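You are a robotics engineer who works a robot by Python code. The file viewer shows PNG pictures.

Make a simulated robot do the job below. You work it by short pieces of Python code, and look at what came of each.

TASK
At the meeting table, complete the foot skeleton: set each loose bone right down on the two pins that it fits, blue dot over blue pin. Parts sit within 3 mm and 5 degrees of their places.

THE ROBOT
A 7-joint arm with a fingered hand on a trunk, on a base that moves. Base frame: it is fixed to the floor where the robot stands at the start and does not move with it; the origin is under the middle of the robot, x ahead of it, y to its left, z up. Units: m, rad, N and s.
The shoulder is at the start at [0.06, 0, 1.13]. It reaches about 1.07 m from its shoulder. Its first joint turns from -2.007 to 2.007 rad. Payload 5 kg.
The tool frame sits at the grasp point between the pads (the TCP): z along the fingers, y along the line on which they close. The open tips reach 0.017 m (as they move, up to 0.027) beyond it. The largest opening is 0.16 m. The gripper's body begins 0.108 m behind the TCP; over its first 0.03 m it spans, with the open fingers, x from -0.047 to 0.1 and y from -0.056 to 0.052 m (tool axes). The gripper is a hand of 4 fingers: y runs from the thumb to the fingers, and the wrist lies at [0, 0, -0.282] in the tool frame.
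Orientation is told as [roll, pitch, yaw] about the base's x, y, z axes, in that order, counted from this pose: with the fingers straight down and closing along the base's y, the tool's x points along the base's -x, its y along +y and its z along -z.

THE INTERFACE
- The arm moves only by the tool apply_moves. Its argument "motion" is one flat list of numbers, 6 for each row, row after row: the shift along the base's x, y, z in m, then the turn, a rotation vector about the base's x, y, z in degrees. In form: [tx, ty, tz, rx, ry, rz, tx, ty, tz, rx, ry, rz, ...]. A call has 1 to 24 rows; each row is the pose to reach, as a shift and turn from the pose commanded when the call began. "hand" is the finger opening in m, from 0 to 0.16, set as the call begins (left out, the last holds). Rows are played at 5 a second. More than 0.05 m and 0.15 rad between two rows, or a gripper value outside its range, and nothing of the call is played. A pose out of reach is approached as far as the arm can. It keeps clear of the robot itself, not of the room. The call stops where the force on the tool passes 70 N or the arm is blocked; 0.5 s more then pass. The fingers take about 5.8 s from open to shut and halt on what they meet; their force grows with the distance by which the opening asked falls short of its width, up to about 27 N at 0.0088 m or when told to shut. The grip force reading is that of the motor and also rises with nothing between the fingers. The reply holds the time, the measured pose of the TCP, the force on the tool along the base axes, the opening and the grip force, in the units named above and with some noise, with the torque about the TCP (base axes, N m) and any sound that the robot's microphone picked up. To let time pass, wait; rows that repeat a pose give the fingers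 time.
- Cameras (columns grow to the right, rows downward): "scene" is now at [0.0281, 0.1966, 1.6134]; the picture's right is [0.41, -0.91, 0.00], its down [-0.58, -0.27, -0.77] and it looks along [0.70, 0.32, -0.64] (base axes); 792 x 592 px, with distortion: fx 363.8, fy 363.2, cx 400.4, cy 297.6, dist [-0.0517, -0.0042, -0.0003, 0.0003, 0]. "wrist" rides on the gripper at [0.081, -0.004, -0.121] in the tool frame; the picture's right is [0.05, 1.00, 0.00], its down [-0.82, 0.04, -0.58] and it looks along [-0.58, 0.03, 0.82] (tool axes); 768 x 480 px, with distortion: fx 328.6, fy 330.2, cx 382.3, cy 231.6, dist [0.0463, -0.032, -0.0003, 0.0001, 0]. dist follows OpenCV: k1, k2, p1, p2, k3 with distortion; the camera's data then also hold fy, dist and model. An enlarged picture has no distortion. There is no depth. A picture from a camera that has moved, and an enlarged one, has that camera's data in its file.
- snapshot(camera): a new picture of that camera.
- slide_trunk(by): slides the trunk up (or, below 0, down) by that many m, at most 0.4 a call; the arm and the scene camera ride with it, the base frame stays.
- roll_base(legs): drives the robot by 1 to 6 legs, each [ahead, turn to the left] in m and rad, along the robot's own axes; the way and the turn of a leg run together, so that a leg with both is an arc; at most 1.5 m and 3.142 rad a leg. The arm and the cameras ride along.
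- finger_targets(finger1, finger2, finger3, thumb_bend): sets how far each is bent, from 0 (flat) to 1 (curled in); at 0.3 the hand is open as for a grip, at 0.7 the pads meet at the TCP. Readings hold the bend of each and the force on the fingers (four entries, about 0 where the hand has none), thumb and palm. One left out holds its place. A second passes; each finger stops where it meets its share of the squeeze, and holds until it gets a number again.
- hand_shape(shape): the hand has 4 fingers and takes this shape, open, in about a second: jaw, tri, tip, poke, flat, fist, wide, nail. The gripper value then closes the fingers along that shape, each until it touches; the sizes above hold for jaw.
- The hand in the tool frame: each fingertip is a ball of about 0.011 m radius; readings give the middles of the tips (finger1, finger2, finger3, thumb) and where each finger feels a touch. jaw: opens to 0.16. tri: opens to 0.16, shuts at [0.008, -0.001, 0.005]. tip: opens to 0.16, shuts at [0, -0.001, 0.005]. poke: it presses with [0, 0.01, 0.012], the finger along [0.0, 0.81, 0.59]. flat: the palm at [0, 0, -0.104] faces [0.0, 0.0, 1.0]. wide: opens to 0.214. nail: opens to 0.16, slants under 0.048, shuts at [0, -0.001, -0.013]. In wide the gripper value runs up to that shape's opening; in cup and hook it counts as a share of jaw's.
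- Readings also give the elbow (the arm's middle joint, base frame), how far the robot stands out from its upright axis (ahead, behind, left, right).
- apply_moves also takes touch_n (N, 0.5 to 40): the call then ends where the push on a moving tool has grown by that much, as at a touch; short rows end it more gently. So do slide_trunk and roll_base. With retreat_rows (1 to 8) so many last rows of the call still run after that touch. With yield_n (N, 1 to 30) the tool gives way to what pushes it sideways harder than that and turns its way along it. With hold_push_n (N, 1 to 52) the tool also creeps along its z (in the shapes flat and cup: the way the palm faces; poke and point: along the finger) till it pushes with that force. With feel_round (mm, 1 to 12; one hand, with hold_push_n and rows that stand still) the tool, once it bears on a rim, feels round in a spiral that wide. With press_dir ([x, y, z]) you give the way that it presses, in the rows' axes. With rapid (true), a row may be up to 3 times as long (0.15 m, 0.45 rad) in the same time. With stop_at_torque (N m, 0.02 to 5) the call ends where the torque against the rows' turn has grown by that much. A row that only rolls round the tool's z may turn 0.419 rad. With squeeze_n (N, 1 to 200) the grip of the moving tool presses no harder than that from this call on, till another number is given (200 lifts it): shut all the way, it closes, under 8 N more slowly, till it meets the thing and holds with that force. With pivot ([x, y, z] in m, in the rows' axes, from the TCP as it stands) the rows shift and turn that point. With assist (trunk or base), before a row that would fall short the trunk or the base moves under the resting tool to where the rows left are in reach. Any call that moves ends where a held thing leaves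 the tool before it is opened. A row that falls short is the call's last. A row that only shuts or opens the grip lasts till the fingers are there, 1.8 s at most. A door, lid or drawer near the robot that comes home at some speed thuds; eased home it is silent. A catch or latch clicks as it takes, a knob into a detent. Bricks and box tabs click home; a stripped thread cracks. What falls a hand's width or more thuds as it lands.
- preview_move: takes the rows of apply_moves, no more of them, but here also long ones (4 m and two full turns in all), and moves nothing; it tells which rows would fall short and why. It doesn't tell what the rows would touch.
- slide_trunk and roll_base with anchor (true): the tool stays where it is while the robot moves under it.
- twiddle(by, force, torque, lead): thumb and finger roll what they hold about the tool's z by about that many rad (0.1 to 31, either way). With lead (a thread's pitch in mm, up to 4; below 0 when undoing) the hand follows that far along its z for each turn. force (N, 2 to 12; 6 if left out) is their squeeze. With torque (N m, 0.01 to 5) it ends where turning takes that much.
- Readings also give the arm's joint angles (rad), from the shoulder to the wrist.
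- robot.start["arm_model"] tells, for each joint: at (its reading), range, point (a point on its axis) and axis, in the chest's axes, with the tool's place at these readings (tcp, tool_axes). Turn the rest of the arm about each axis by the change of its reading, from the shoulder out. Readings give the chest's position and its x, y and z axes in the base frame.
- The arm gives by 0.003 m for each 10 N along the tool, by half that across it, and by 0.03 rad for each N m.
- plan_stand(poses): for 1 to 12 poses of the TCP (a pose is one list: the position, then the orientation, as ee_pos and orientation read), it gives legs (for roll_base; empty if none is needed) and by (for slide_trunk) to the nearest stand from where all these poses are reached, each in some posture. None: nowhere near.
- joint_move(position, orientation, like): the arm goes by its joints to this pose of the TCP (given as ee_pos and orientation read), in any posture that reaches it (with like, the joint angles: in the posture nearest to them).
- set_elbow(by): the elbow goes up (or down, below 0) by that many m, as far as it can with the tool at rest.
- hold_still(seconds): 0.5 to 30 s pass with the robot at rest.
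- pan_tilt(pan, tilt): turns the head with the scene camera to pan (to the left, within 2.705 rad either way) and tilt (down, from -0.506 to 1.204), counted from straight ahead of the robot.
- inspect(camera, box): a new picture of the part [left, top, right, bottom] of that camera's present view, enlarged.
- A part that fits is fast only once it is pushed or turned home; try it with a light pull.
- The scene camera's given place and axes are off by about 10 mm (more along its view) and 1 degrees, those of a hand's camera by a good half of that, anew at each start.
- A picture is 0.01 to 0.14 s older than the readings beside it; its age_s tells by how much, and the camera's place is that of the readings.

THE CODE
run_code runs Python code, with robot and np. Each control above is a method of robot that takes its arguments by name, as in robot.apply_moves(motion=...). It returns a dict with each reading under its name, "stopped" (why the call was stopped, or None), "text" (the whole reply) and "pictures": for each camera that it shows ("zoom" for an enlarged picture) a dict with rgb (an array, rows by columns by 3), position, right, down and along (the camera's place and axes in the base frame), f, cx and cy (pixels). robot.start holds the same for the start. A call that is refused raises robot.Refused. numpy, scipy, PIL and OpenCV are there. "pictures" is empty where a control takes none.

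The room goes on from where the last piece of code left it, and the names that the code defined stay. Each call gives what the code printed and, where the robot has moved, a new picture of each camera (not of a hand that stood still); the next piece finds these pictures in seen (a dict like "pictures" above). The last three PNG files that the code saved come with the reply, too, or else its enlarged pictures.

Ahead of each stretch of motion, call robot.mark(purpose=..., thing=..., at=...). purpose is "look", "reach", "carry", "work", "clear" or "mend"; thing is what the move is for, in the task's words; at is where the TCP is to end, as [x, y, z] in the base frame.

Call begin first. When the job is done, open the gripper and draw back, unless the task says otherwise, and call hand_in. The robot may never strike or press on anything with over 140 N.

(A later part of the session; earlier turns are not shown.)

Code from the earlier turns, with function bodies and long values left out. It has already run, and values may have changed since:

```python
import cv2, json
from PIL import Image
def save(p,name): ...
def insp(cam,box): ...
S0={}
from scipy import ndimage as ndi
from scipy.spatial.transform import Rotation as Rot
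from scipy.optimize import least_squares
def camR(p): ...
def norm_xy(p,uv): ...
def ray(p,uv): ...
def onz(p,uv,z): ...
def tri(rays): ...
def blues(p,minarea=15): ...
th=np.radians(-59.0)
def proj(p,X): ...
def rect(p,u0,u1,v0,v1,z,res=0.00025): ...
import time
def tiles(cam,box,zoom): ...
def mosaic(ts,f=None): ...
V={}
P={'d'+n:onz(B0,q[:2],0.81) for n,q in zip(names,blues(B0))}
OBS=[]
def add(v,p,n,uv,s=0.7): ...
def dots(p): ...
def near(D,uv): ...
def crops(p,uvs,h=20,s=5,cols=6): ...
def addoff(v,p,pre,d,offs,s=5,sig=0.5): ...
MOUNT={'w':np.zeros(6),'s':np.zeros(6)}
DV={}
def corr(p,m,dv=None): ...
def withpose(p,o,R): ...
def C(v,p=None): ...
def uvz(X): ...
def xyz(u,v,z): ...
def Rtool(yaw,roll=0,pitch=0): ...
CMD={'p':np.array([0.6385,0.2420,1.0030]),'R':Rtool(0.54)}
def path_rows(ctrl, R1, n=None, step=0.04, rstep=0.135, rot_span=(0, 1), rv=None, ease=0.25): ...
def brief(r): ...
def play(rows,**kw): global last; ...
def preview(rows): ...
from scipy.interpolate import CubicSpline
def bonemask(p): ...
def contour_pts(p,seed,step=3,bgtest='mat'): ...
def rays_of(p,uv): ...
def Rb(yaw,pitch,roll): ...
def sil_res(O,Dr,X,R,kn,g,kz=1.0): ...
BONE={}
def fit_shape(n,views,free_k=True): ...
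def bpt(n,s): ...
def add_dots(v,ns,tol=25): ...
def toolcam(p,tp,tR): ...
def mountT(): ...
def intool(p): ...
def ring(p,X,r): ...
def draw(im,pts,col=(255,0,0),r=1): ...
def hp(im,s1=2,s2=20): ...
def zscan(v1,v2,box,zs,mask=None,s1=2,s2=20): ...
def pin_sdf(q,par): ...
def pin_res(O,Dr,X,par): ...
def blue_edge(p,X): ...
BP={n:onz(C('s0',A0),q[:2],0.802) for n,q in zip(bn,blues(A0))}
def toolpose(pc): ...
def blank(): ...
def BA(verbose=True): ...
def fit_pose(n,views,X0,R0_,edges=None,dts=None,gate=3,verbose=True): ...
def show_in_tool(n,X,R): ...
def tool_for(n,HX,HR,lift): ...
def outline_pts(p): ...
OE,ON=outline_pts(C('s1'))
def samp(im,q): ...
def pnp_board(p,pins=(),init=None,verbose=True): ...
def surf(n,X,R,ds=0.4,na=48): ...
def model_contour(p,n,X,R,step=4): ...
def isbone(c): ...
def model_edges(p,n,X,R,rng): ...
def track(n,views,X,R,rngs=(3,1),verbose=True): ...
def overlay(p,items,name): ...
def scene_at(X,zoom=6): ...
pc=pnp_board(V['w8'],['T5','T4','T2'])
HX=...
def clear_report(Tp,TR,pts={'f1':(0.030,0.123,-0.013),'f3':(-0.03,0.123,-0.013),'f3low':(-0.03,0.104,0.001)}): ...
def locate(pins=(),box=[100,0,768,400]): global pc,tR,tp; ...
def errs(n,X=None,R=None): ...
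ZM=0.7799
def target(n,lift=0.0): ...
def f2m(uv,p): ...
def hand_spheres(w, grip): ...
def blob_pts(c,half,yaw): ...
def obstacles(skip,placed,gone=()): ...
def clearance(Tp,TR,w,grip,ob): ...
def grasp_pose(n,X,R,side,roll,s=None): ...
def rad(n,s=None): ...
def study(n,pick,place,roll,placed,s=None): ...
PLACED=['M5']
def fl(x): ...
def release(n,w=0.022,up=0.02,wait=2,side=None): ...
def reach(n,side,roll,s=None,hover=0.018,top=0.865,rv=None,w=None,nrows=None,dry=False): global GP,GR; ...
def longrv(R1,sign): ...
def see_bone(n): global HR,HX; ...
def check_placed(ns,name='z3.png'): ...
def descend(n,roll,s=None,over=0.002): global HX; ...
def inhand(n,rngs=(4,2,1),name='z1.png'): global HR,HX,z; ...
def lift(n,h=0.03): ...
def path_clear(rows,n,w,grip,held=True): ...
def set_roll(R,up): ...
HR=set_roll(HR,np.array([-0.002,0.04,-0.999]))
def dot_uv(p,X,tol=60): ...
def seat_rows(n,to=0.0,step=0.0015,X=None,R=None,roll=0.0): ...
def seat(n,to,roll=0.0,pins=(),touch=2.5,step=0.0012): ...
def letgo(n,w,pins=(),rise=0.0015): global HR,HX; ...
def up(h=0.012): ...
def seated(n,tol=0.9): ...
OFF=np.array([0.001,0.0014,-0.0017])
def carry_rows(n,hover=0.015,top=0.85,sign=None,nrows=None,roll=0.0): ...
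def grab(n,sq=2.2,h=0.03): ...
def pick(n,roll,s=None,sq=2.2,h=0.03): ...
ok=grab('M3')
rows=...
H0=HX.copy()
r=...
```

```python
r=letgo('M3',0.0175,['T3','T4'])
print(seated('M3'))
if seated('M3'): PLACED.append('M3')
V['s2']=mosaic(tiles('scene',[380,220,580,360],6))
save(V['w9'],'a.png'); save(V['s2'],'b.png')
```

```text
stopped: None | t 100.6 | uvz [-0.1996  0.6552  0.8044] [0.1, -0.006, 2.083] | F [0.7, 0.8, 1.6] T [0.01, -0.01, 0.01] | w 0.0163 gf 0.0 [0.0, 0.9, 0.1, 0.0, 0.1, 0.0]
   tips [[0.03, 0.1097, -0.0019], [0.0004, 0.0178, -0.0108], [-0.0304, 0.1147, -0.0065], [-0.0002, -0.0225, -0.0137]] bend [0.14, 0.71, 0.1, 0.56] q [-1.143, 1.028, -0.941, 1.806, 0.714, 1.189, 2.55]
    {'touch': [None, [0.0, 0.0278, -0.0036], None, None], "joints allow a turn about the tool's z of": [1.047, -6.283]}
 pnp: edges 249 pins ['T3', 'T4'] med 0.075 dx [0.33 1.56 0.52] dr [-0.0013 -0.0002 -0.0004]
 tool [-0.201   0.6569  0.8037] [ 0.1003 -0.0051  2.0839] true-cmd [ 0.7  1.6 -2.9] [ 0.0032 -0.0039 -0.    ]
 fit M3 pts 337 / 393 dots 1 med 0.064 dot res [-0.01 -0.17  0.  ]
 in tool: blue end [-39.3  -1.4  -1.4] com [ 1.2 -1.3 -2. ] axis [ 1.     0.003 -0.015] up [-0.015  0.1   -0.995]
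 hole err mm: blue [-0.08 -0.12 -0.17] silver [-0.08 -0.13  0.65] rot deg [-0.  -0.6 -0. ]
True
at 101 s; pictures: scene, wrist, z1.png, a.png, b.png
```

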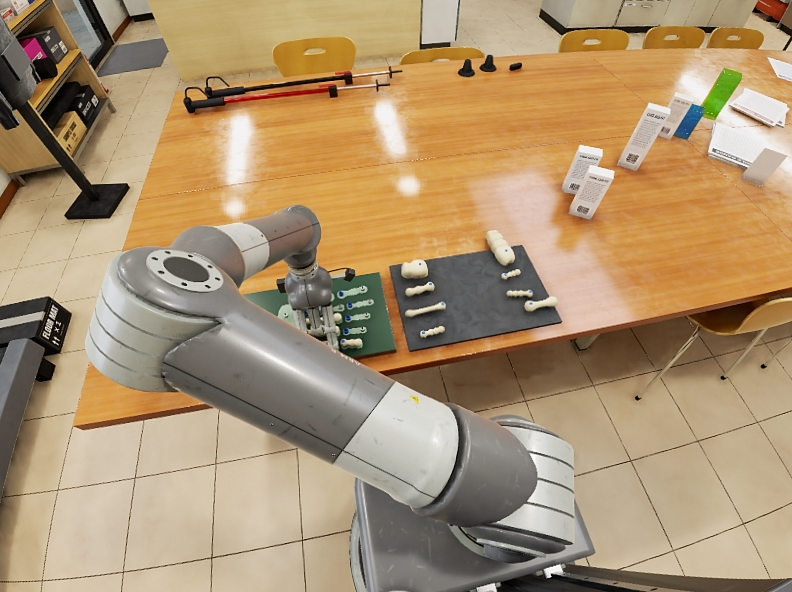

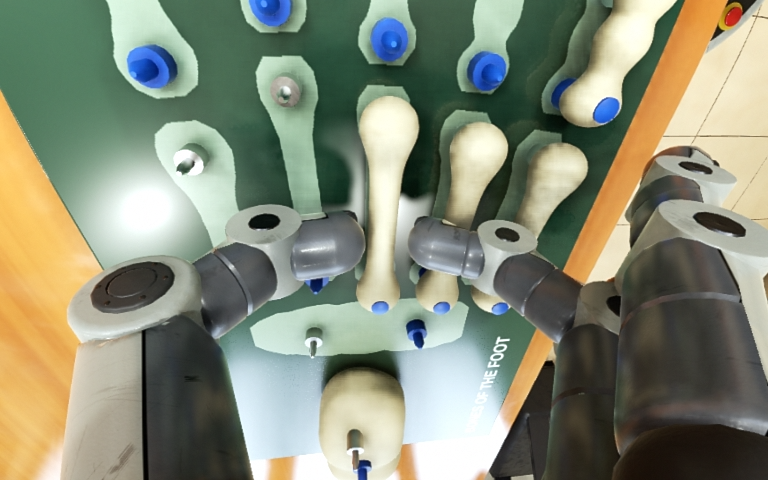

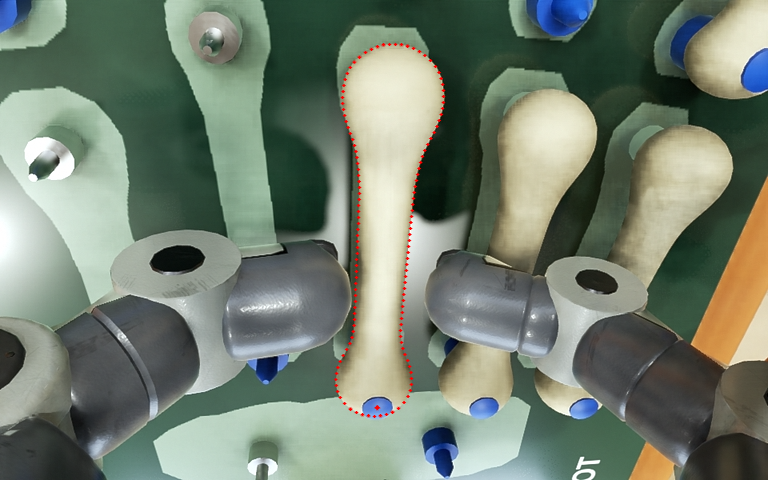

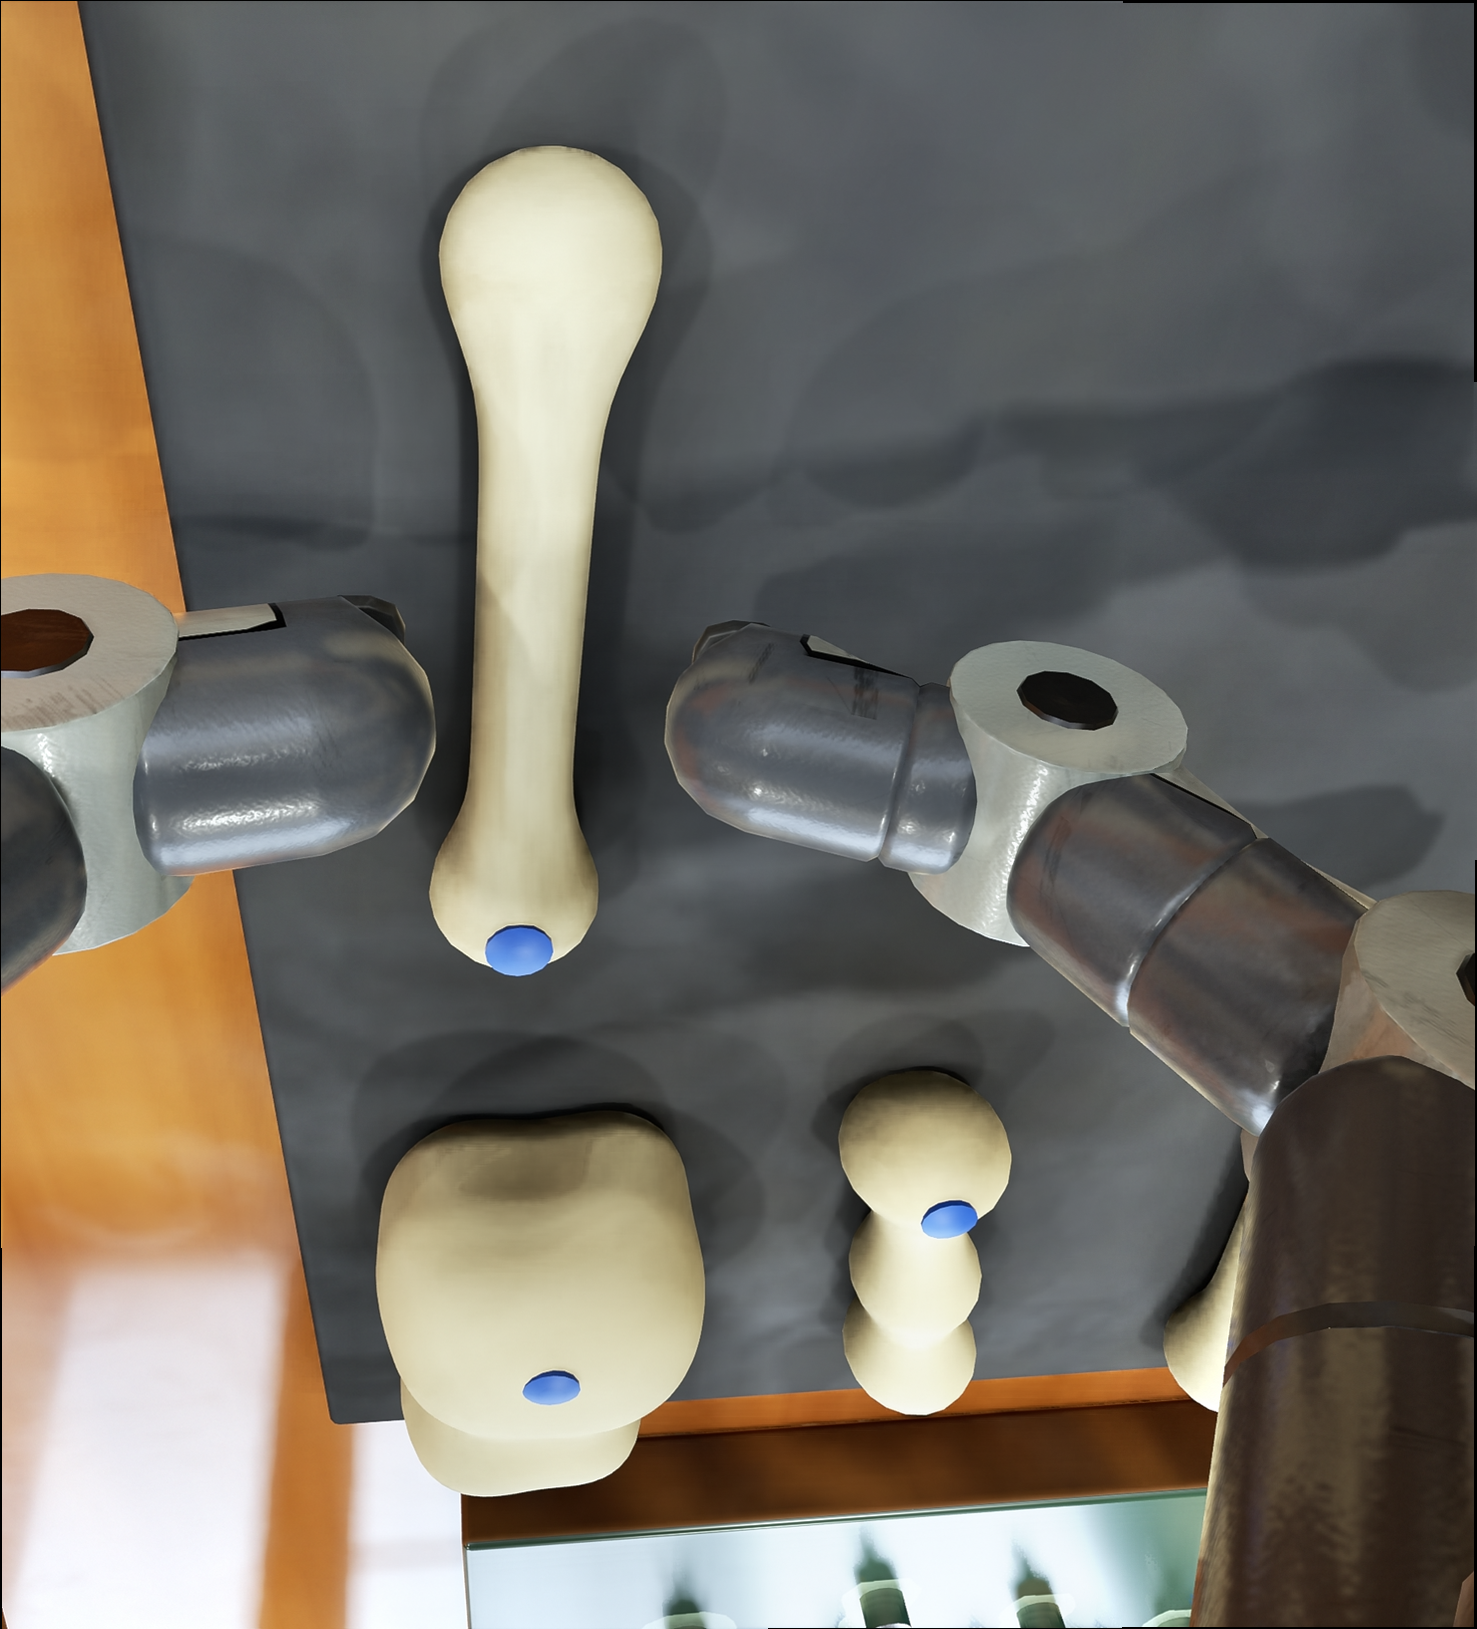

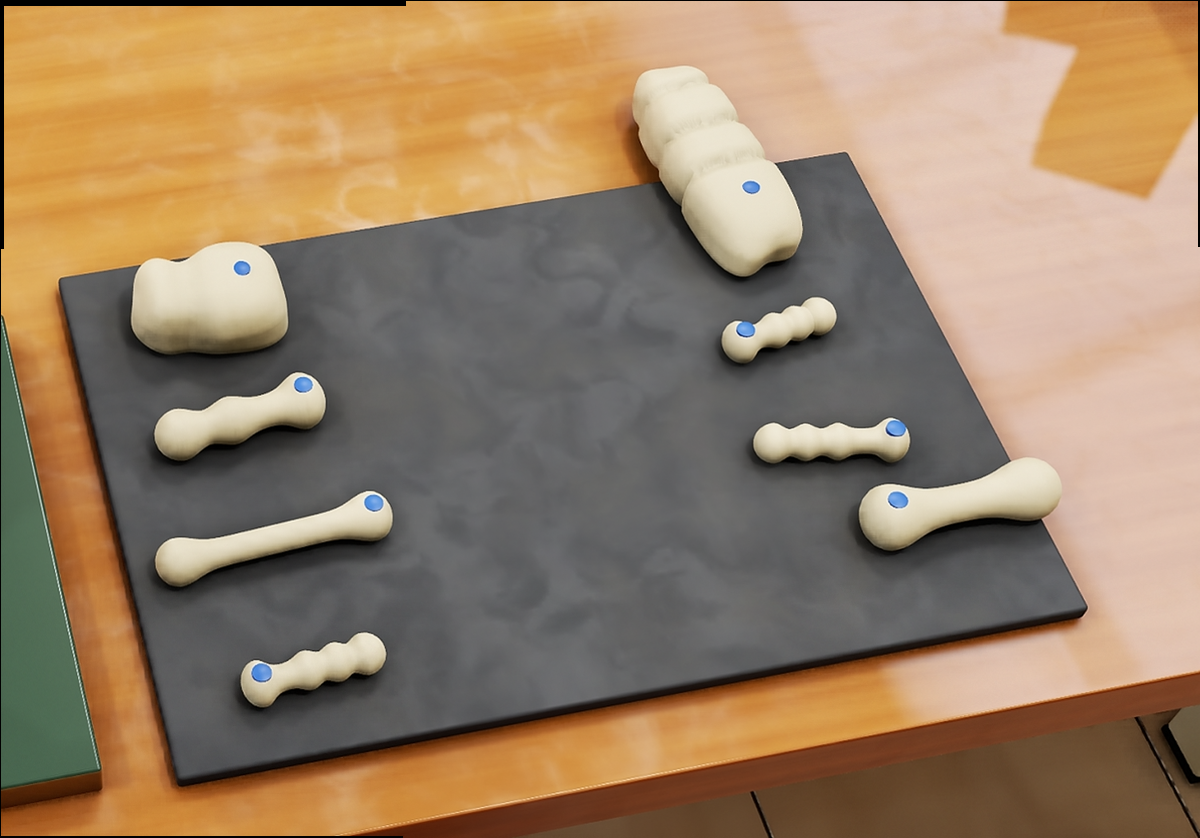

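```python
add_dots('w9',['M3','T1','TAL'],tol=40); add('w9',V['w9'],'cL',(329,1424),3)
for n in ['TAL','T1','M2','T3','TAR','T4','T2','M1']:
    D=dots(V['s2']); q=proj(C('s1',V['s2']),P['d'+n])[0]; w=near(D,q); print(n,(w-q).round(2),end=' '); add('s2',V['s2'],'d'+n,w)
print()
def pnp_pts(v,extra=()):
    ob=[o for o in OBS if o[0]==v]; X=np.array([P[o[1]] for o in ob]); m=np.array([o[2:5] for o in ob]); p=V[v]; DV.setdefault(v,np.zeros(6))
    for it in range(2 if extra else 1):
        ed=[(n,model_edges(C(v),n,Xb,Rb_,1.5),Xb,Rb_) for n,Xb,Rb_ in extra] if it else []
        def f(d):
            d=(d-1)/1000; o,R=corr(p,MOUNT[v[0]],d); c=(X-o)@R; q=withpose(p,o,R)
            return np.concatenate([((c[:,:2]/c[:,2:]-m[:,:2])/m[:,2:]).ravel(),d/([.0015]*3+[.002]*3)]+[sil_res(*rays_of(q,e[::3]),Xb,Rb_,BONE[n]['kn'],BONE[n]['g']).clip(-.5,.5)/0.6 for n,e,Xb,Rb_ in ed])
        s=least_squares(f,DV[v]*1000+1); DV[v]=(s.x-1)/1000
    print(v,DV[v],s.fun[:2*len(X)].round(1))
pnp_pts('s2'); pnp_pts('w9',[(n,BONE[n]['X'],BONE[n]['R']) for n in('M3','T1')])
def loftF(q,m):
    s=np.clip(q[...,0],m['kn'][0],m['kn'][-1]); a_=np.interp(s,m['ss'],m['A']); b_=np.interp(s,m['ss'],m['B'])
    return ((abs(q[...,1])/a_)**m['e']+(abs(q[...,2])/b_)**m['e']+(abs(q[...,0]-m['s0'])/m['Lh'])**m['m'])**(1/m['e'])-1
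def mkloft(kn,a_,b_,e,mm,s0,Lh):
    ss=np.arange(kn[0],kn[-1]+.01,0.25); return dict(kn=kn,ss=ss,A=CubicSpline(kn,a_,bc_type='natural')(ss),B=CubicSpline(kn,b_,bc_type='natural')(ss),e=e,m=mm,s0=s0,Lh=Lh,a=a_,b=b_)
def loft_res(O,Dr,X,R,m):
    o=(O-X)@R*1000; d=Dr@R; t0=((np.array([m['s0'],0,0])-o)*d).sum(1); ts=np.arange(-m['Lh']-20,m['Lh']+20,1.5) if False else m.get('ts',np.arange(-85,85,1.5))
    q=o[:,None]+(t0[:,None]+ts)[...,None]*d[:,None]; i=loftF(q,m).argmin(1); t1=t0+ts[i]
    q=o[:,None]+(t1[:,None]+np.linspace(-1.5,1.5,13))[...,None]*d[:,None]; F=loftF(q,m); i=F.argmin(1); q=q[np.arange(len(q)),i]; F=F.min(1)
    g=np.stack([(loftF(q+e*.1,m)-loftF(q-e*.1,m))/.2 for e in np.eye(3)],1); return F/np.maximum(np.linalg.norm(g,axis=1),0.02)
def fit_loft(n,edges,yaw,pitch,h,kn,a0,b0,s0,Lh,smooth=0.15,pr=(30,30),x0=None):
    O=np.vstack([rays_of(p,e)[0] for p,e in edges if len(e)]); Dr=np.vstack([rays_of(p,e)[1] for p,e in edges if len(e)]); K=len(kn)
    def unp(x): R=Rb(*x[:3]); return P['d'+n]-R[:,2]*x[3]/1000,R,mkloft(kn,x[8:8+K],x[8+K:],*x[4:8])
    def f(x):
        a_,b_=x[8:8+K],x[8+K:]; return np.r_[loft_res(O,Dr,*unp(x)),np.diff(a_,2)*smooth,np.diff(b_/a_)*8,x[1]*pr[0],x[2]*pr[1],(x[5]-8)*0.1]
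    if x0 is None: x0=np.r_[yaw,pitch,0.001,h,3.,8.,s0,Lh,np.ones(K)*a0,np.ones(K)*b0]
    for fs in (1.0,0.2): s=least_squares(f,x0,loss='cauchy',f_scale=fs,x_scale=np.r_[.01,.01,.01,.3,.1,.5,.3,.3,np.ones(2*K)*.3],max_nfev=25); x0=s.x
    X,R,m=unp(x0); BONE[n]=dict(X=X,R=R,loft=m,h=x0[3],com=x0[6],ends=(x0[6]-x0[7],x0[6]+x0[7]),x=x0,hb=BONE.get(n,{}).get('hb',X[2]-ZM))
    print(n,[len(e) for p,e in edges],'X',uvz(X),'ypr',np.degrees(x0[:3]-[th,0,0]).round(2),'h,e,m,s0,Lh',x0[3:8].round(2),'med',np.median(abs(s.fun[:len(O)])).round(3)); print(' a',m['a'].round(1)); print(' b',m['b'].round(1))
surf_rev=surf
def surf(n,X,R,ds=0.4,na=48):
    b_=BONE[n]
    if 'loft' not in b_: return surf_rev(n,X,R,ds,na)
    m=b_['loft']; ss=m['s0']+m['Lh']*np.sin(np.linspace(-1,1,int(3*m['Lh']/ds))*np.pi/2)*0.9999; k=(1-(abs(ss-m['s0'])/m['Lh'])**m['m'])**(1/m['e']); t=np.linspace(0,2*np.pi,na,endpoint=False); nr=(abs(np.cos(t))**m['e']+abs(np.sin(t))**m['e'])**(-1/m['e'])
    Q=np.stack([np.repeat(ss[:,None],na,1),(k*np.interp(ss,m['ss'],m['A']))[:,None]*np.cos(t)*nr,(k*np.interp(ss,m['ss'],m['B']))[:,None]*np.sin(t)*nr],-1)/1000
    return Q@R.T+X
def cedges(p,X,k=250,bg='none'):
    e=contour_pts(p,proj(p,X)[0],bgtest=bg); return p,e[::max(1,len(e)//k)]
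def multi_overlay(n,views,name,X=None,R=None,edges=None,H=420):
    X=BONE[n]['X'] if X is None else X; R=BONE[n]['R'] if R is None else R; ims=[]
    for i,p in enumerate(views):
        c=model_contour(p,n,X,R)[0]; lo=c.min(0); hi=c.max(0); s=H/((hi-lo).max()*1.25); mid=(lo+hi)/2; M=np.array([[s,0,H/2-s*mid[0]],[0,s,H/2-s*mid[1]]])
        im=cv2.warpAffine(p['rgb'],M,(H,H),flags=cv2.INTER_CUBIC); draw(im,c[::3]*s+M[:,2])
        if edges is not None: draw(im,edges[i]*s+M[:,2],(0,255,0),0.6)
        ims.append(im)
    while len(ims)%3: ims.append(np.zeros_like(ims[0]))
    Image.fromarray(np.vstack([np.hstack(ims[i:i+3]) for i in range(0,len(ims),3)])).save(name)
c0=xyz(0.064,0.773,0.80); E_TAL=[cedges(C(v),c0,bg='mat') for v in('s0','s2','w1','w9')]
t0=time.time(); fit_loft('TAL',E_TAL,th+np.radians(174),0.001,18,np.linspace(-20,50,11),22,18,15,35); print(time.time()-t0)
multi_overlay('TAL',[p for p,e in E_TAL],'a.png',edges=[e for p,e in E_TAL])
```

```text
M3 [ 3.6 -5. ]; T1 [ 0.2 -7.2]; TAL [ -0.2 -11.4]; 
TAL [0.44 0.51] T1 [0.56 0.21] M2 [0.29 0.29] T3 [0.39 0.34] TAR [0.28 0.49] T4 [0.3  0.02] T2 [ 0.47 -0.02] M1 [ 0.18 -0.1 ] 
s2 [-0.     -0.0002 -0.0002  0.0003  0.0003 -0.0002] [-0.1 -0.2 -0.2  0.1  0.2 -0.1  0.2 -0.2 -0.1 -0.4 -0.   0.2 -0.3  0.2  0.2  0.3]
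w9 [ 0.0003 -0.0002  0.001   0.0028 -0.      0.0008] [-2.  -1.8 -2.4 -0.3  0.3  2.   3.7  2.5]
code58:18: RuntimeWarning: invalid value encountered in power
  return ((abs(q[...,1])/a_)**m['e']+(abs(q[...,2])/b_)**m['e']+(abs(q[...,0]-m['s0'])/m['Lh'])**m['m'])**(1/m['e'])-1
TAL [99, 101, 136, 182] X [0.0772 0.7737 0.7932] ypr [178.78  -4.45  -0.67] h,e,m,s0,Lh [21.71  6.01  8.24 13.06 34.6 ] med 0.148
 a [23.3 23.6 24.7 25.7 23.8 22.7 20.7 20.1 19.4 16.7 14.9]
 b [ 8.8 12.  12.6 10.1 15.8 15.9 14.6 14.1 16.4 15.9 14.2]
3.1049342155456543
at 101 s; pictures: a.png
```

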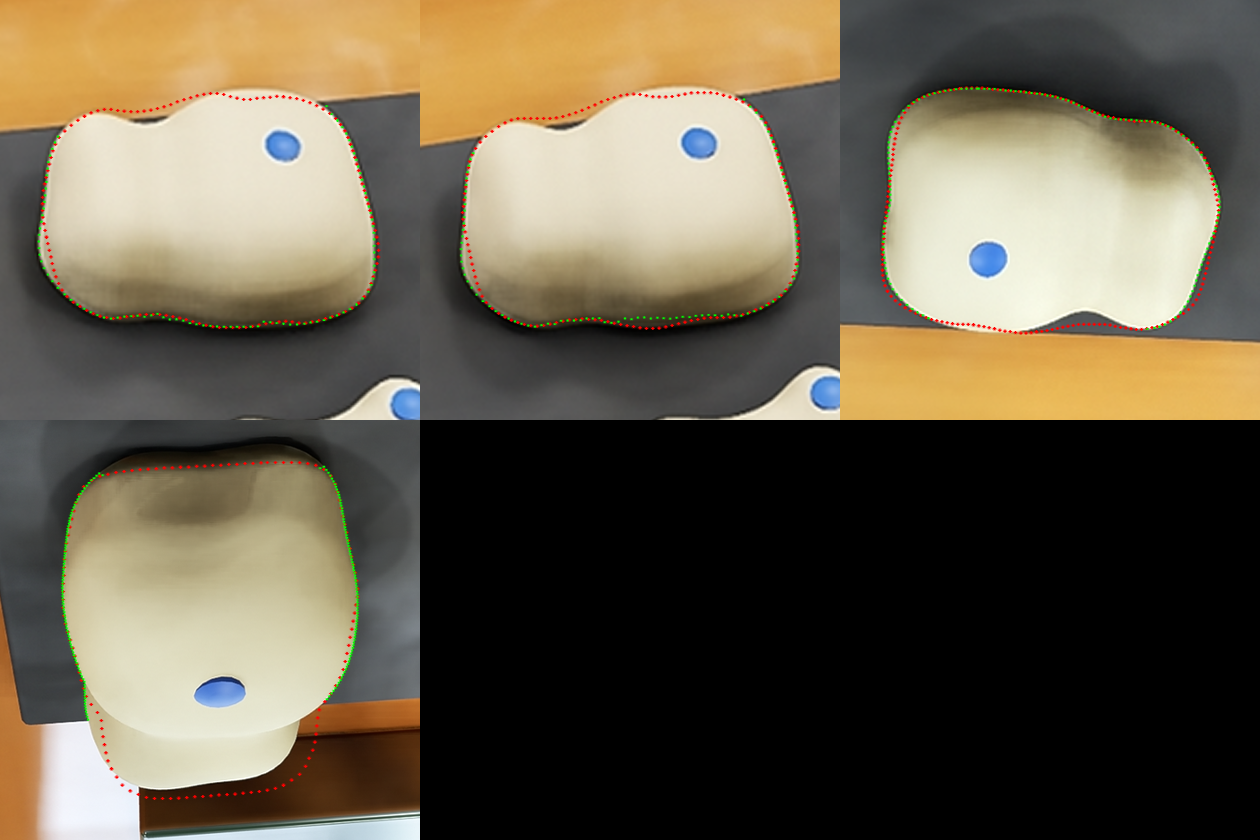

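```python
def full_edges(p,X,k=250,minb=105,excl=None,half=0.10):
    c=proj(p,X)[0]; s=int(half*p['f']/((X-p['position'])@p['along'])); x0,y0=max(0,int(c[0])-s),max(0,int(c[1])-s)
    im=cv2.GaussianBlur(p['rgb'][y0:y0+2*s,x0:x0+2*s].astype(np.float32),(0,0),0.8); R,G,B=im[...,0],im[...,1],im[...,2]
    m=(R-B>9)&(R>65)&(G>0.82*R)&(B>0.5*R)&(R>G-7)&((G-B)>1.25*(R-G))&(G-B>8); bl=(B-R>30)&(B>G+10)
    m=ndi.binary_opening(ndi.binary_fill_holes(ndi.binary_closing(m|bl,iterations=2)),iterations=4); l,_=ndi.label(m); i=l[int(c[1])-y0,int(c[0])-x0]
    if i==0: return p,np.zeros((0,2))
    c=max(cv2.findContours((l==i).astype(np.uint8),cv2.RETR_EXTERNAL,cv2.CHAIN_APPROX_NONE)[0],key=len)[:,0].astype(float)
    c=ndi.gaussian_filter1d(c,3,axis=0,mode='wrap'); t=np.roll(c,-3,0)-np.roll(c,3,0); t/=np.linalg.norm(t,axis=1,keepdims=True)+1e-9; nn=np.c_[-t[:,1],t[:,0]]
    if ((c-c.mean(0))*nn).sum()<0: nn=-nn
    st=max(1,len(c)//k); c,nn=c[::st],nn[::st]; ds=np.arange(-3,3.01,0.25)
    g=np.linalg.norm(np.gradient(samp(im,c[:,None]+ds[None,:,None]*nn[:,None]),axis=1),axis=2); gm=g.max(1); g=np.maximum(g-0.6*gm[:,None],0)+1e-9; e=c+((g*ds).sum(1)/g.sum(1))[:,None]*nn
    ok=(samp(im,e-4*nn)[:,0]>minb)&(gm>1.5)&(e[:,0]>6)&(e[:,1]>6)&(e[:,0]<im.shape[1]-7)&(e[:,1]<im.shape[0]-7)&(samp(im,e+5*nn).max(1)>3); e=e[ok]+[x0,y0]
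    if excl: e=e[~excl(e)]
    return p,e
E_TAL=[full_edges(C(v),c0,minb=80) for v in('s0','s2','w1','w9')]
kn=np.linspace(-20,50,13); prof=np.interp(kn,[-20,0,15,28,40,50],[21,23,22,17,19,18])
fit_loft('TAL',E_TAL,th+np.radians(174),0.0001,20,kn,prof,prof*0.87,15,36,pr=(1000,1000),smooth=0.08)
multi_overlay('TAL',[p for p,e in E_TAL],'a.png',edges=[e for p,e in E_TAL])
```

```text
TAL [395, 405, 249, 277] X [0.0779 0.7737 0.7931] ypr [178.14  -2.48  -0.84] h,e,m,s0,Lh [21.78  3.61  9.8  13.89 34.77] med 0.153
 a [25.3 24.6 24.3 25.3 25.2 24.  22.8 19.8 19.5 21.3 22.  19.7 14.5]
 b [10.5 12.6 16.9 17.6 18.6 19.2 16.8 14.6 12.8 14.4 14.6 14.4 19.7]
at 101 s; pictures: a.png
```

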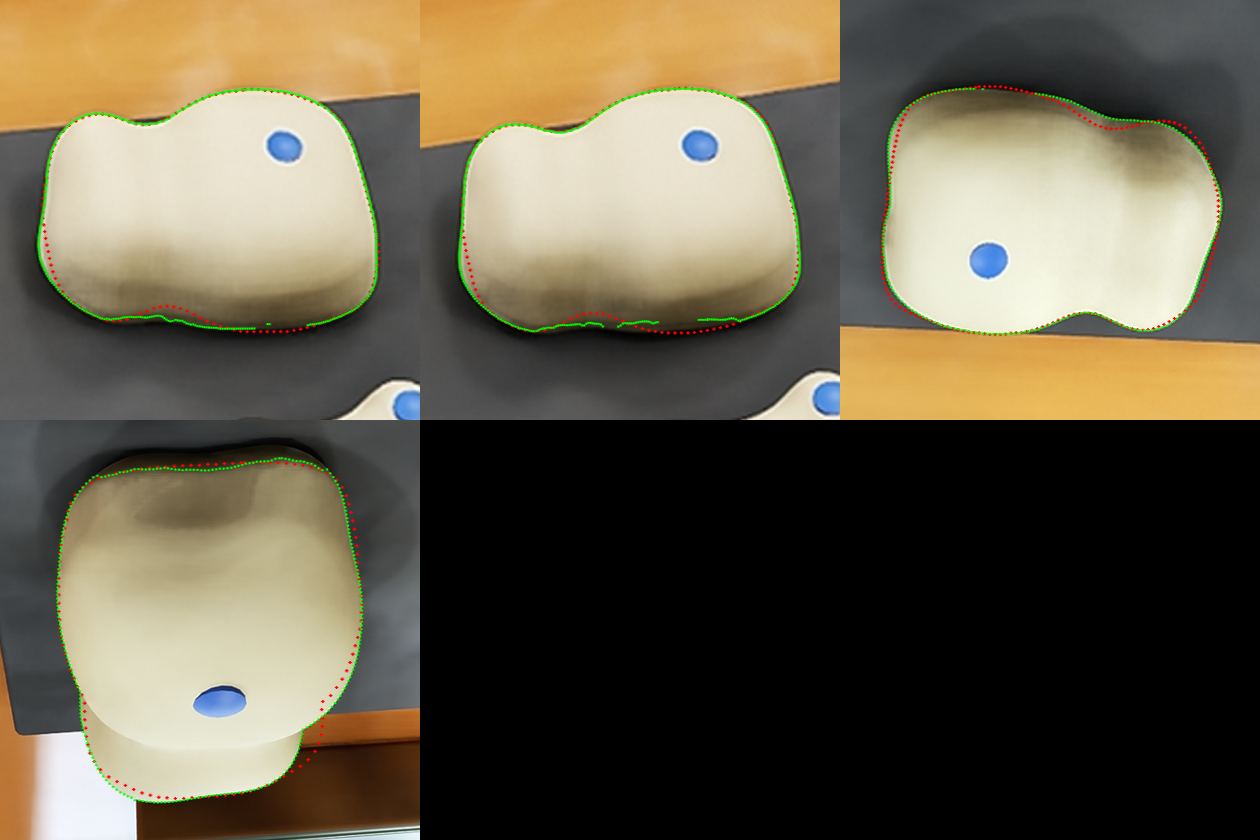

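```python
p=C('w9')
def ang(a_,b_): d=uvz(b_-a_); return round(float(np.degrees(np.arctan2(d[1],d[0]))),1)
print('near end',ang(onz(p,(610,1110),ZM+.002),onz(p,(462,1119),ZM+.002)),'far end',ang(onz(p,(590,1484),ZM+.026),onz(p,(480,1496),ZM+.026)))
a1,a2,h1,h2=onz(p,(377,1290),ZM+.02),onz(p,(705,1290),ZM+.02),onz(p,(402,1400),ZM+.016),onz(p,(642,1400),ZM+.016)
print(uvz(a1),uvz(a2),uvz(h1),uvz(h2),ang((a1+a2)/2,(h1+h2)/2),uvz(P['dTAL']),uvz(p['position']))
def loftF(q,m):
    s=np.clip(q[...,0],m['kn'][0],m['kn'][-1]); a_=np.interp(s,m['ss'],m['A']); b_=np.interp(s,m['ss'],m['B']); z_=q[...,2]-np.interp(s,m['ss'],m['Cz']); lo=z_<0
    b_=np.where(lo,np.interp(s,m['ss'],m['Bl']),b_)
    return ((abs(q[...,1])/a_)**m['e']+(abs(z_)/b_)**m['e']+(abs(q[...,0]-m['s0'])/m['Lh'])**m['m'])**(1/m['e'])-1
def mkloft(kn,a_,b_,e,mm,s0,Lh,kc=0.,kl=1.):
    ss=np.arange(kn[0],kn[-1]+.01,0.25); A=CubicSpline(kn,a_,bc_type='natural')(ss).clip(3,60); B=CubicSpline(kn,b_,bc_type='natural')(ss).clip(3,60)
    return dict(kn=kn,ss=ss,A=A,B=B,Bl=B*kl,Cz=kc*(B-np.interp(0,ss,B)),e=e,m=mm,s0=s0,Lh=Lh,a=a_,b=b_)
def surf(n,X,R,ds=0.4,na=48):
    b_=BONE[n]
    if 'loft' not in b_: return surf_rev(n,X,R,ds,na)
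    m=b_['loft']; ss=m['s0']+m['Lh']*np.sin(np.linspace(-1,1,int(3*m['Lh']/ds))*np.pi/2)*0.9999; k=(1-(abs(ss-m['s0'])/m['Lh'])**m['m'])**(1/m['e']); t=np.linspace(0,2*np.pi,na,endpoint=False); nr=(abs(np.cos(t))**m['e']+abs(np.sin(t))**m['e'])**(-1/m['e'])
    I=lambda key: np.interp(ss,m['ss'],m[key])[:,None]
    Q=np.stack([np.repeat(ss[:,None],na,1),k[:,None]*I('A')*np.cos(t)*nr,I('Cz')+k[:,None]*np.where(np.sin(t)>0,I('B'),I('Bl'))*np.sin(t)*nr],-1)/1000
    return Q@R.T+X
def rob(e,fs): return np.sign(e)*fs*np.sqrt(2*(np.sqrt(1+(e/fs)**2)-1))
def fit_loft(n,edges,yaw,pitch,h,kn,a0,b0,s0,Lh,smooth=0.15,pr=(30,30),x0=None,gate=None):
    O=np.vstack([rays_of(p,e)[0] for p,e in edges if len(e)]); Dr=np.vstack([rays_of(p,e)[1] for p,e in edges if len(e)]); K=len(kn)
    def unp(x): R=Rb(*x[:3]); return P['d'+n]-R[:,2]*x[3]/1000,R,mkloft(kn,x[10:10+K],x[10+K:],*x[4:10])
    if x0 is None: x0=np.r_[yaw,pitch,0.001,h,3.,8.,s0,Lh,0.5,1.0,np.ones(K)*a0,np.ones(K)*b0]
    k=np.ones(len(O),bool) if gate is None else abs(loft_res(O,Dr,*unp(x0)))<gate
    def f(x):
        a_,b_=x[10:10+K],x[10+K:]; X,R,m=unp(x); return np.r_[rob(loft_res(O[k],Dr[k],X,R,m),0.2),np.diff(a_,2)*smooth,np.diff(b_/a_)*8,(x[1]-pitch)*pr[0],x[2]*pr[1],(x[5]-8)*0.1,(x[9]-1)*2,x[8]-.5,loftF(np.array([[0,0,x[3]]]),m)*20]
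    for it in range(3):
        s=least_squares(f,x0,x_scale=np.r_[.01,.01,.01,.3,.1,.5,.3,.3,.1,.02,np.ones(2*K)*.3],max_nfev=30); x0=s.x; e=loft_res(O,Dr,*unp(x0)); k=abs(e)<(1.5,0.7,0.7)[it]
    X,R,m=unp(x0); BONE[n]=dict(X=X,R=R,loft=m,h=x0[3],com=x0[6],ends=(x0[6]-x0[7],x0[6]+x0[7]),x=x0,hb=X[2]-ZM)
    print(n,[len(e) for p,e in edges],k.sum(),'X',uvz(X),'ypr',np.degrees(x0[:3]-[th,0,0]).round(2),'h,e,m,s0,Lh,kc,kl',x0[3:10].round(2),'med',np.median(abs(e)).round(3)); print(' a',m['a'].round(1)); print(' b',m['b'].round(1))
E_TAL=[full_edges(C(v),c0,minb=110) for v in('s0','s2','w1','w9')]
fit_loft('TAL',E_TAL,th+np.radians(174),0.0001,18,kn,prof*1.08,prof*0.8,14,35,pr=(1000,1000),smooth=0.08)
multi_overlay('TAL',[p for p,e in E_TAL],'a.png',edges=[e for p,e in E_TAL])
```

```text
near end 90.3 far end 94.5
[0.0824 0.7988 0.7999] [0.0765 0.7482 0.7999] [0.0411 0.7975 0.7959] [0.0354 0.7557 0.7959] 175.7 [0.0788 0.7734 0.8148] [0.2733 0.7823 0.9122]
code60:10: RuntimeWarning: invalid value encountered in power
  return ((abs(q[...,1])/a_)**m['e']+(abs(z_)/b_)**m['e']+(abs(q[...,0]-m['s0'])/m['Lh'])**m['m'])**(1/m['e'])-1
TAL [330, 315, 205, 220] 975 X [0.0788 0.7734 0.7859] ypr [176.16   0.01   0.  ] h,e,m,s0,Lh,kc,kl [28.94  3.77  5.69 15.26 35.63  0.17  0.  ] med 0.135
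 a [25.6 24.6 24.4 25.2 26.  24.7 23.5 21.7 20.4 21.1 22.2 20.9 16.4]
 b [24.1 24.4 26.6 27.2 27.1 27.8 26.4 23.3 22.  24.1 25.4 25.8 21.3]
at 101 s; pictures: a.png
```

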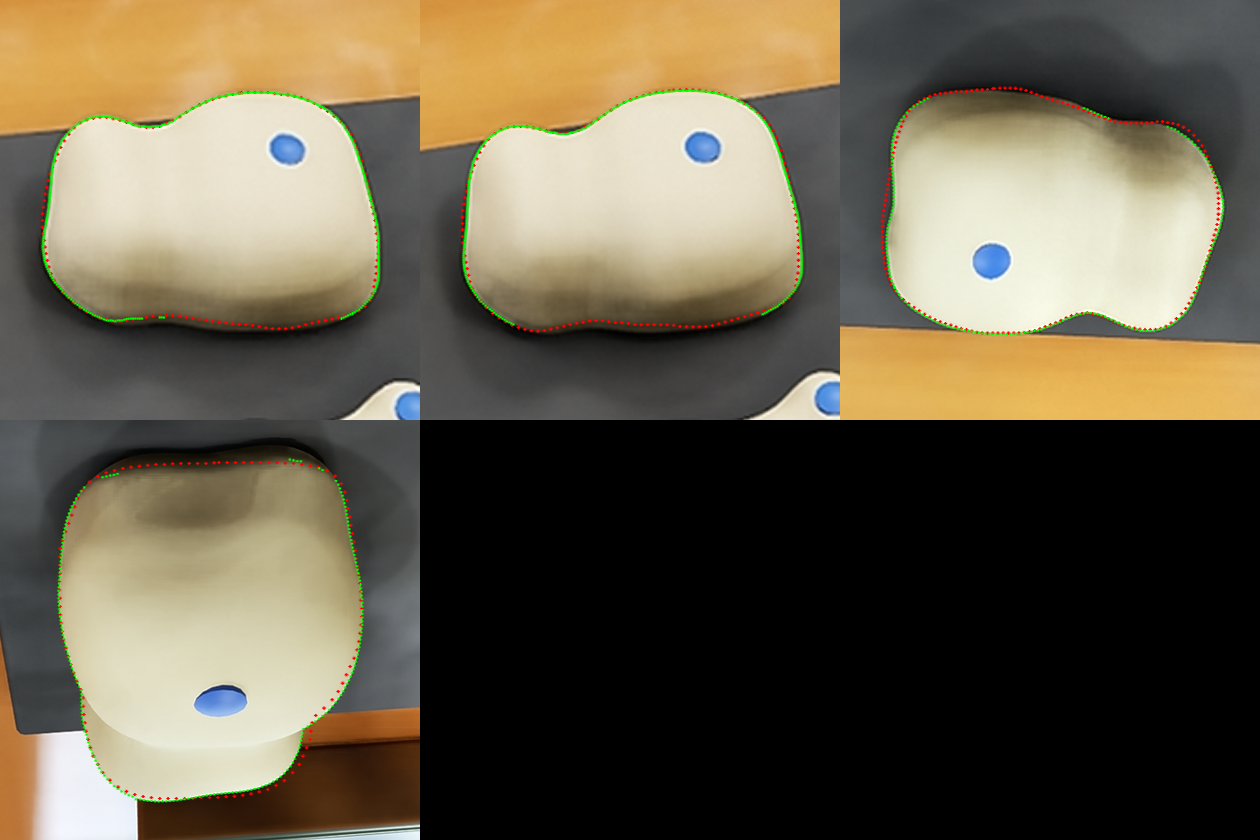

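```python
d=P['sTAR']-BP['TAR']; Rt=Rb(np.arctan2(d[1],d[0]),0,0); q=(OE-BP['TAR'])@Rt*1000; k=(abs(q[:,1])<28)
for sg in(1,-1):
    qq=q[k&(q[:,1]*sg>3)]; qq=qq[np.argsort(qq[:,0])]; print(np.interp(np.arange(-30,96,5),qq[:,0],abs(qq[:,1])).round(1))
print(q[k,0].min(),q[k,0].max()); qq=q[k]; qq=qq[np.argsort(qq[:,0])]; OUT_TAR=qq
c1=xyz(0.325,0.79,0.80)
E_TAR=[full_edges(C(v),c1,minb=110,k=350,half=0.14) for v in('s0','s2','w0','w2','w4')]+[full_edges(C('w1'),xyz(0.312,0.76,0.795),minb=110)]
def notfinger(p,e):
    im=cv2.GaussianBlur(p['rgb'],(0,0),1); return e
E_TAR[3]=(E_TAR[3][0],E_TAR[3][1][norm_xy(E_TAR[3][0],E_TAR[3][1])[:,0]<(497-382.3)/328.6])
E_TAR[4]=(E_TAR[4][0],E_TAR[4][1][norm_xy(E_TAR[4][0],E_TAR[4][1])[:,0]<(530-382.3)/328.6])
e=E_TAR[5][1]; E_TAR[5]=(E_TAR[5][0],e[(e[:,1]<555)|(e[:,0]>668)])
kn2=np.linspace(-33,95,27); pa=np.interp(kn2,[-33,-22,-10,10,50,70,85,95],[19,21,23,23.5,23,21,17,13])
fit_loft('TAR',E_TAR,th+np.radians(96),0.0001,16,kn2,pa,pa*0.62,31,64,pr=(20,1000),smooth=0.08)
multi_overlay('TAR',[p for p,e in E_TAR],'a.png',edges=[e for p,e in E_TAR])
ZH=insp('wrist',[300,390,428,480]); ZH=withpose(ZH,pc['position'],camR(pc)); save(ZH,'z2.png')
```

```text
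[15.6 19.2 20.5 22.8 23.7 24.  24.4 24.4 24.4 23.6 22.6 23.4 24.1 24.4 23.8 23.  23.4 24.  23.5 22.5 21.2 19.8 19.3 17.4 14.8 11.2]
[15.6 19.3 20.5 22.9 23.7 24.2 24.5 24.6 24.7 23.9 22.7 24.  24.6 24.6 24.1 23.1 23.3 23.9 23.4 22.4 21.1 19.7 19.3 17.3 14.7 11. ]
-31.88843971261821 98.14497208687736
TAR [480, 500, 385, 86, 119, 149] 1390 X [0.3272 0.7754 0.7924] ypr [94.97  1.61 -0.01] h,e,m,s0,Lh,kc,kl [17.91  2.72 16.46 37.65 65.84  0.83  0.99] med 0.123
 a [16.1 20.  21.5 22.  22.9 23.5 24.  24.3 24.5 24.5 23.6 21.8 23.8 24.5 24.7 24.1 22.2 22.9 23.7 23.4 23.  21.4 18.6 19.  17.8 15.4 10.5]
 b [10.9 13.5 14.4 15.7 16.5 17.2 17.6 18.  18.3 18.5 17.9 17.1 17.4 17.2 18.2 17.3 16.7 15.  16.4 17.3 17.4 17.7 16.5 17.8 16.7 14.8 10.2]
at 101 s; pictures: a.png, z2.png
```

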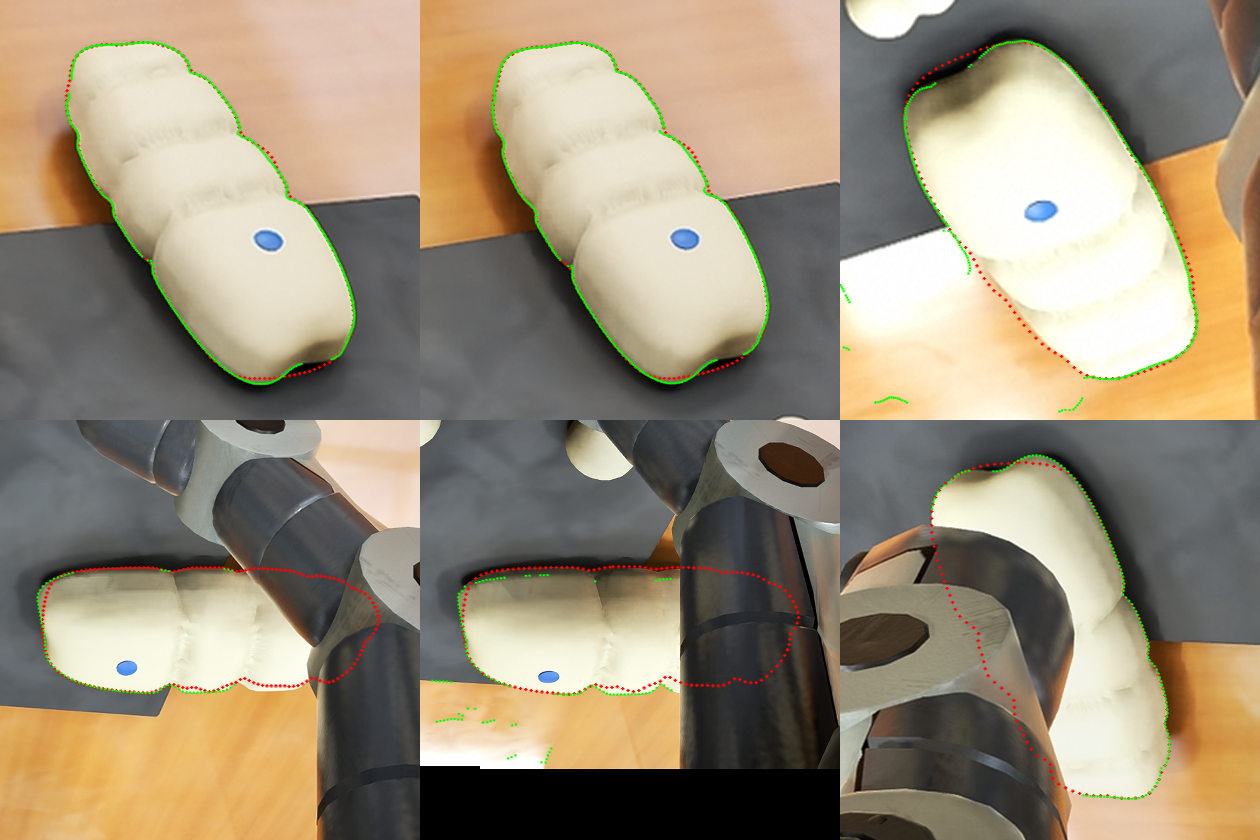

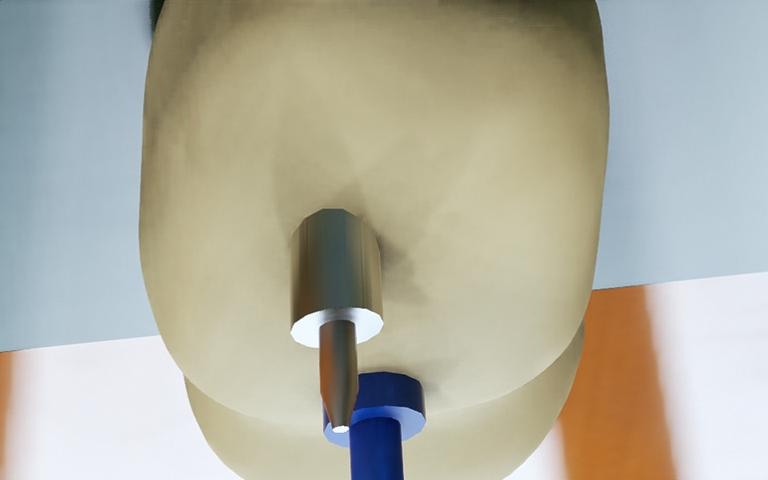

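```python
up(0.025); locate(['T3','T4','T2'])
ZH2=insp('wrist',[300,385,428,465]); ZH2=withpose(ZH2,pc['position'],camR(pc)); save(ZH2,'z2.png')
Image.fromarray(np.vstack([crops(S0['heel'],[(389,180),(398,203),(291,202),(295,222)],h=30,s=5,cols=4),crops(V['s1'],[(254,402),(259,412),(197,418),(201,429)],h=30,s=5,cols=4)])).save('c.png')
```

```text
stopped: None | t 101.5 | uvz [-0.1989  0.6561  0.8299] [0.1, -0.006, 2.083] | F [-0.7, 1.5, 0.5] T [-0.02, 0.03, -0.01] | w 0.0175 gf 0.0 [0.0, 0.0, 0.0, 0.0, 0.0, 0.1]
   tips [[0.03, 0.1219, -0.0116], [-0.001, 0.0196, -0.011], [-0.0293, 0.1251, -0.0157], [-0.0002, -0.0225, -0.0137]] bend [0.03, 0.71, 0.01, 0.56] q [-1.159, 0.988, -0.972, 1.812, 0.661, 1.222, 2.559]
    {"joints allow a turn about the tool's z of": [1.047, -6.283]}
 pnp: edges 305 pins ['T3', 'T4'] med 0.078 dx [-0.45  1.73  0.19] dr [-0.0026 -0.001   0.0012]
 tool [-0.2     0.6575  0.8291] [ 0.0989 -0.0051  2.0845] true-cmd [ 1.7  1.2 -2.6] [ 0.0039 -0.0052  0.0006]
at 101 s; pictures: scene, wrist, z2.png, c.png
```

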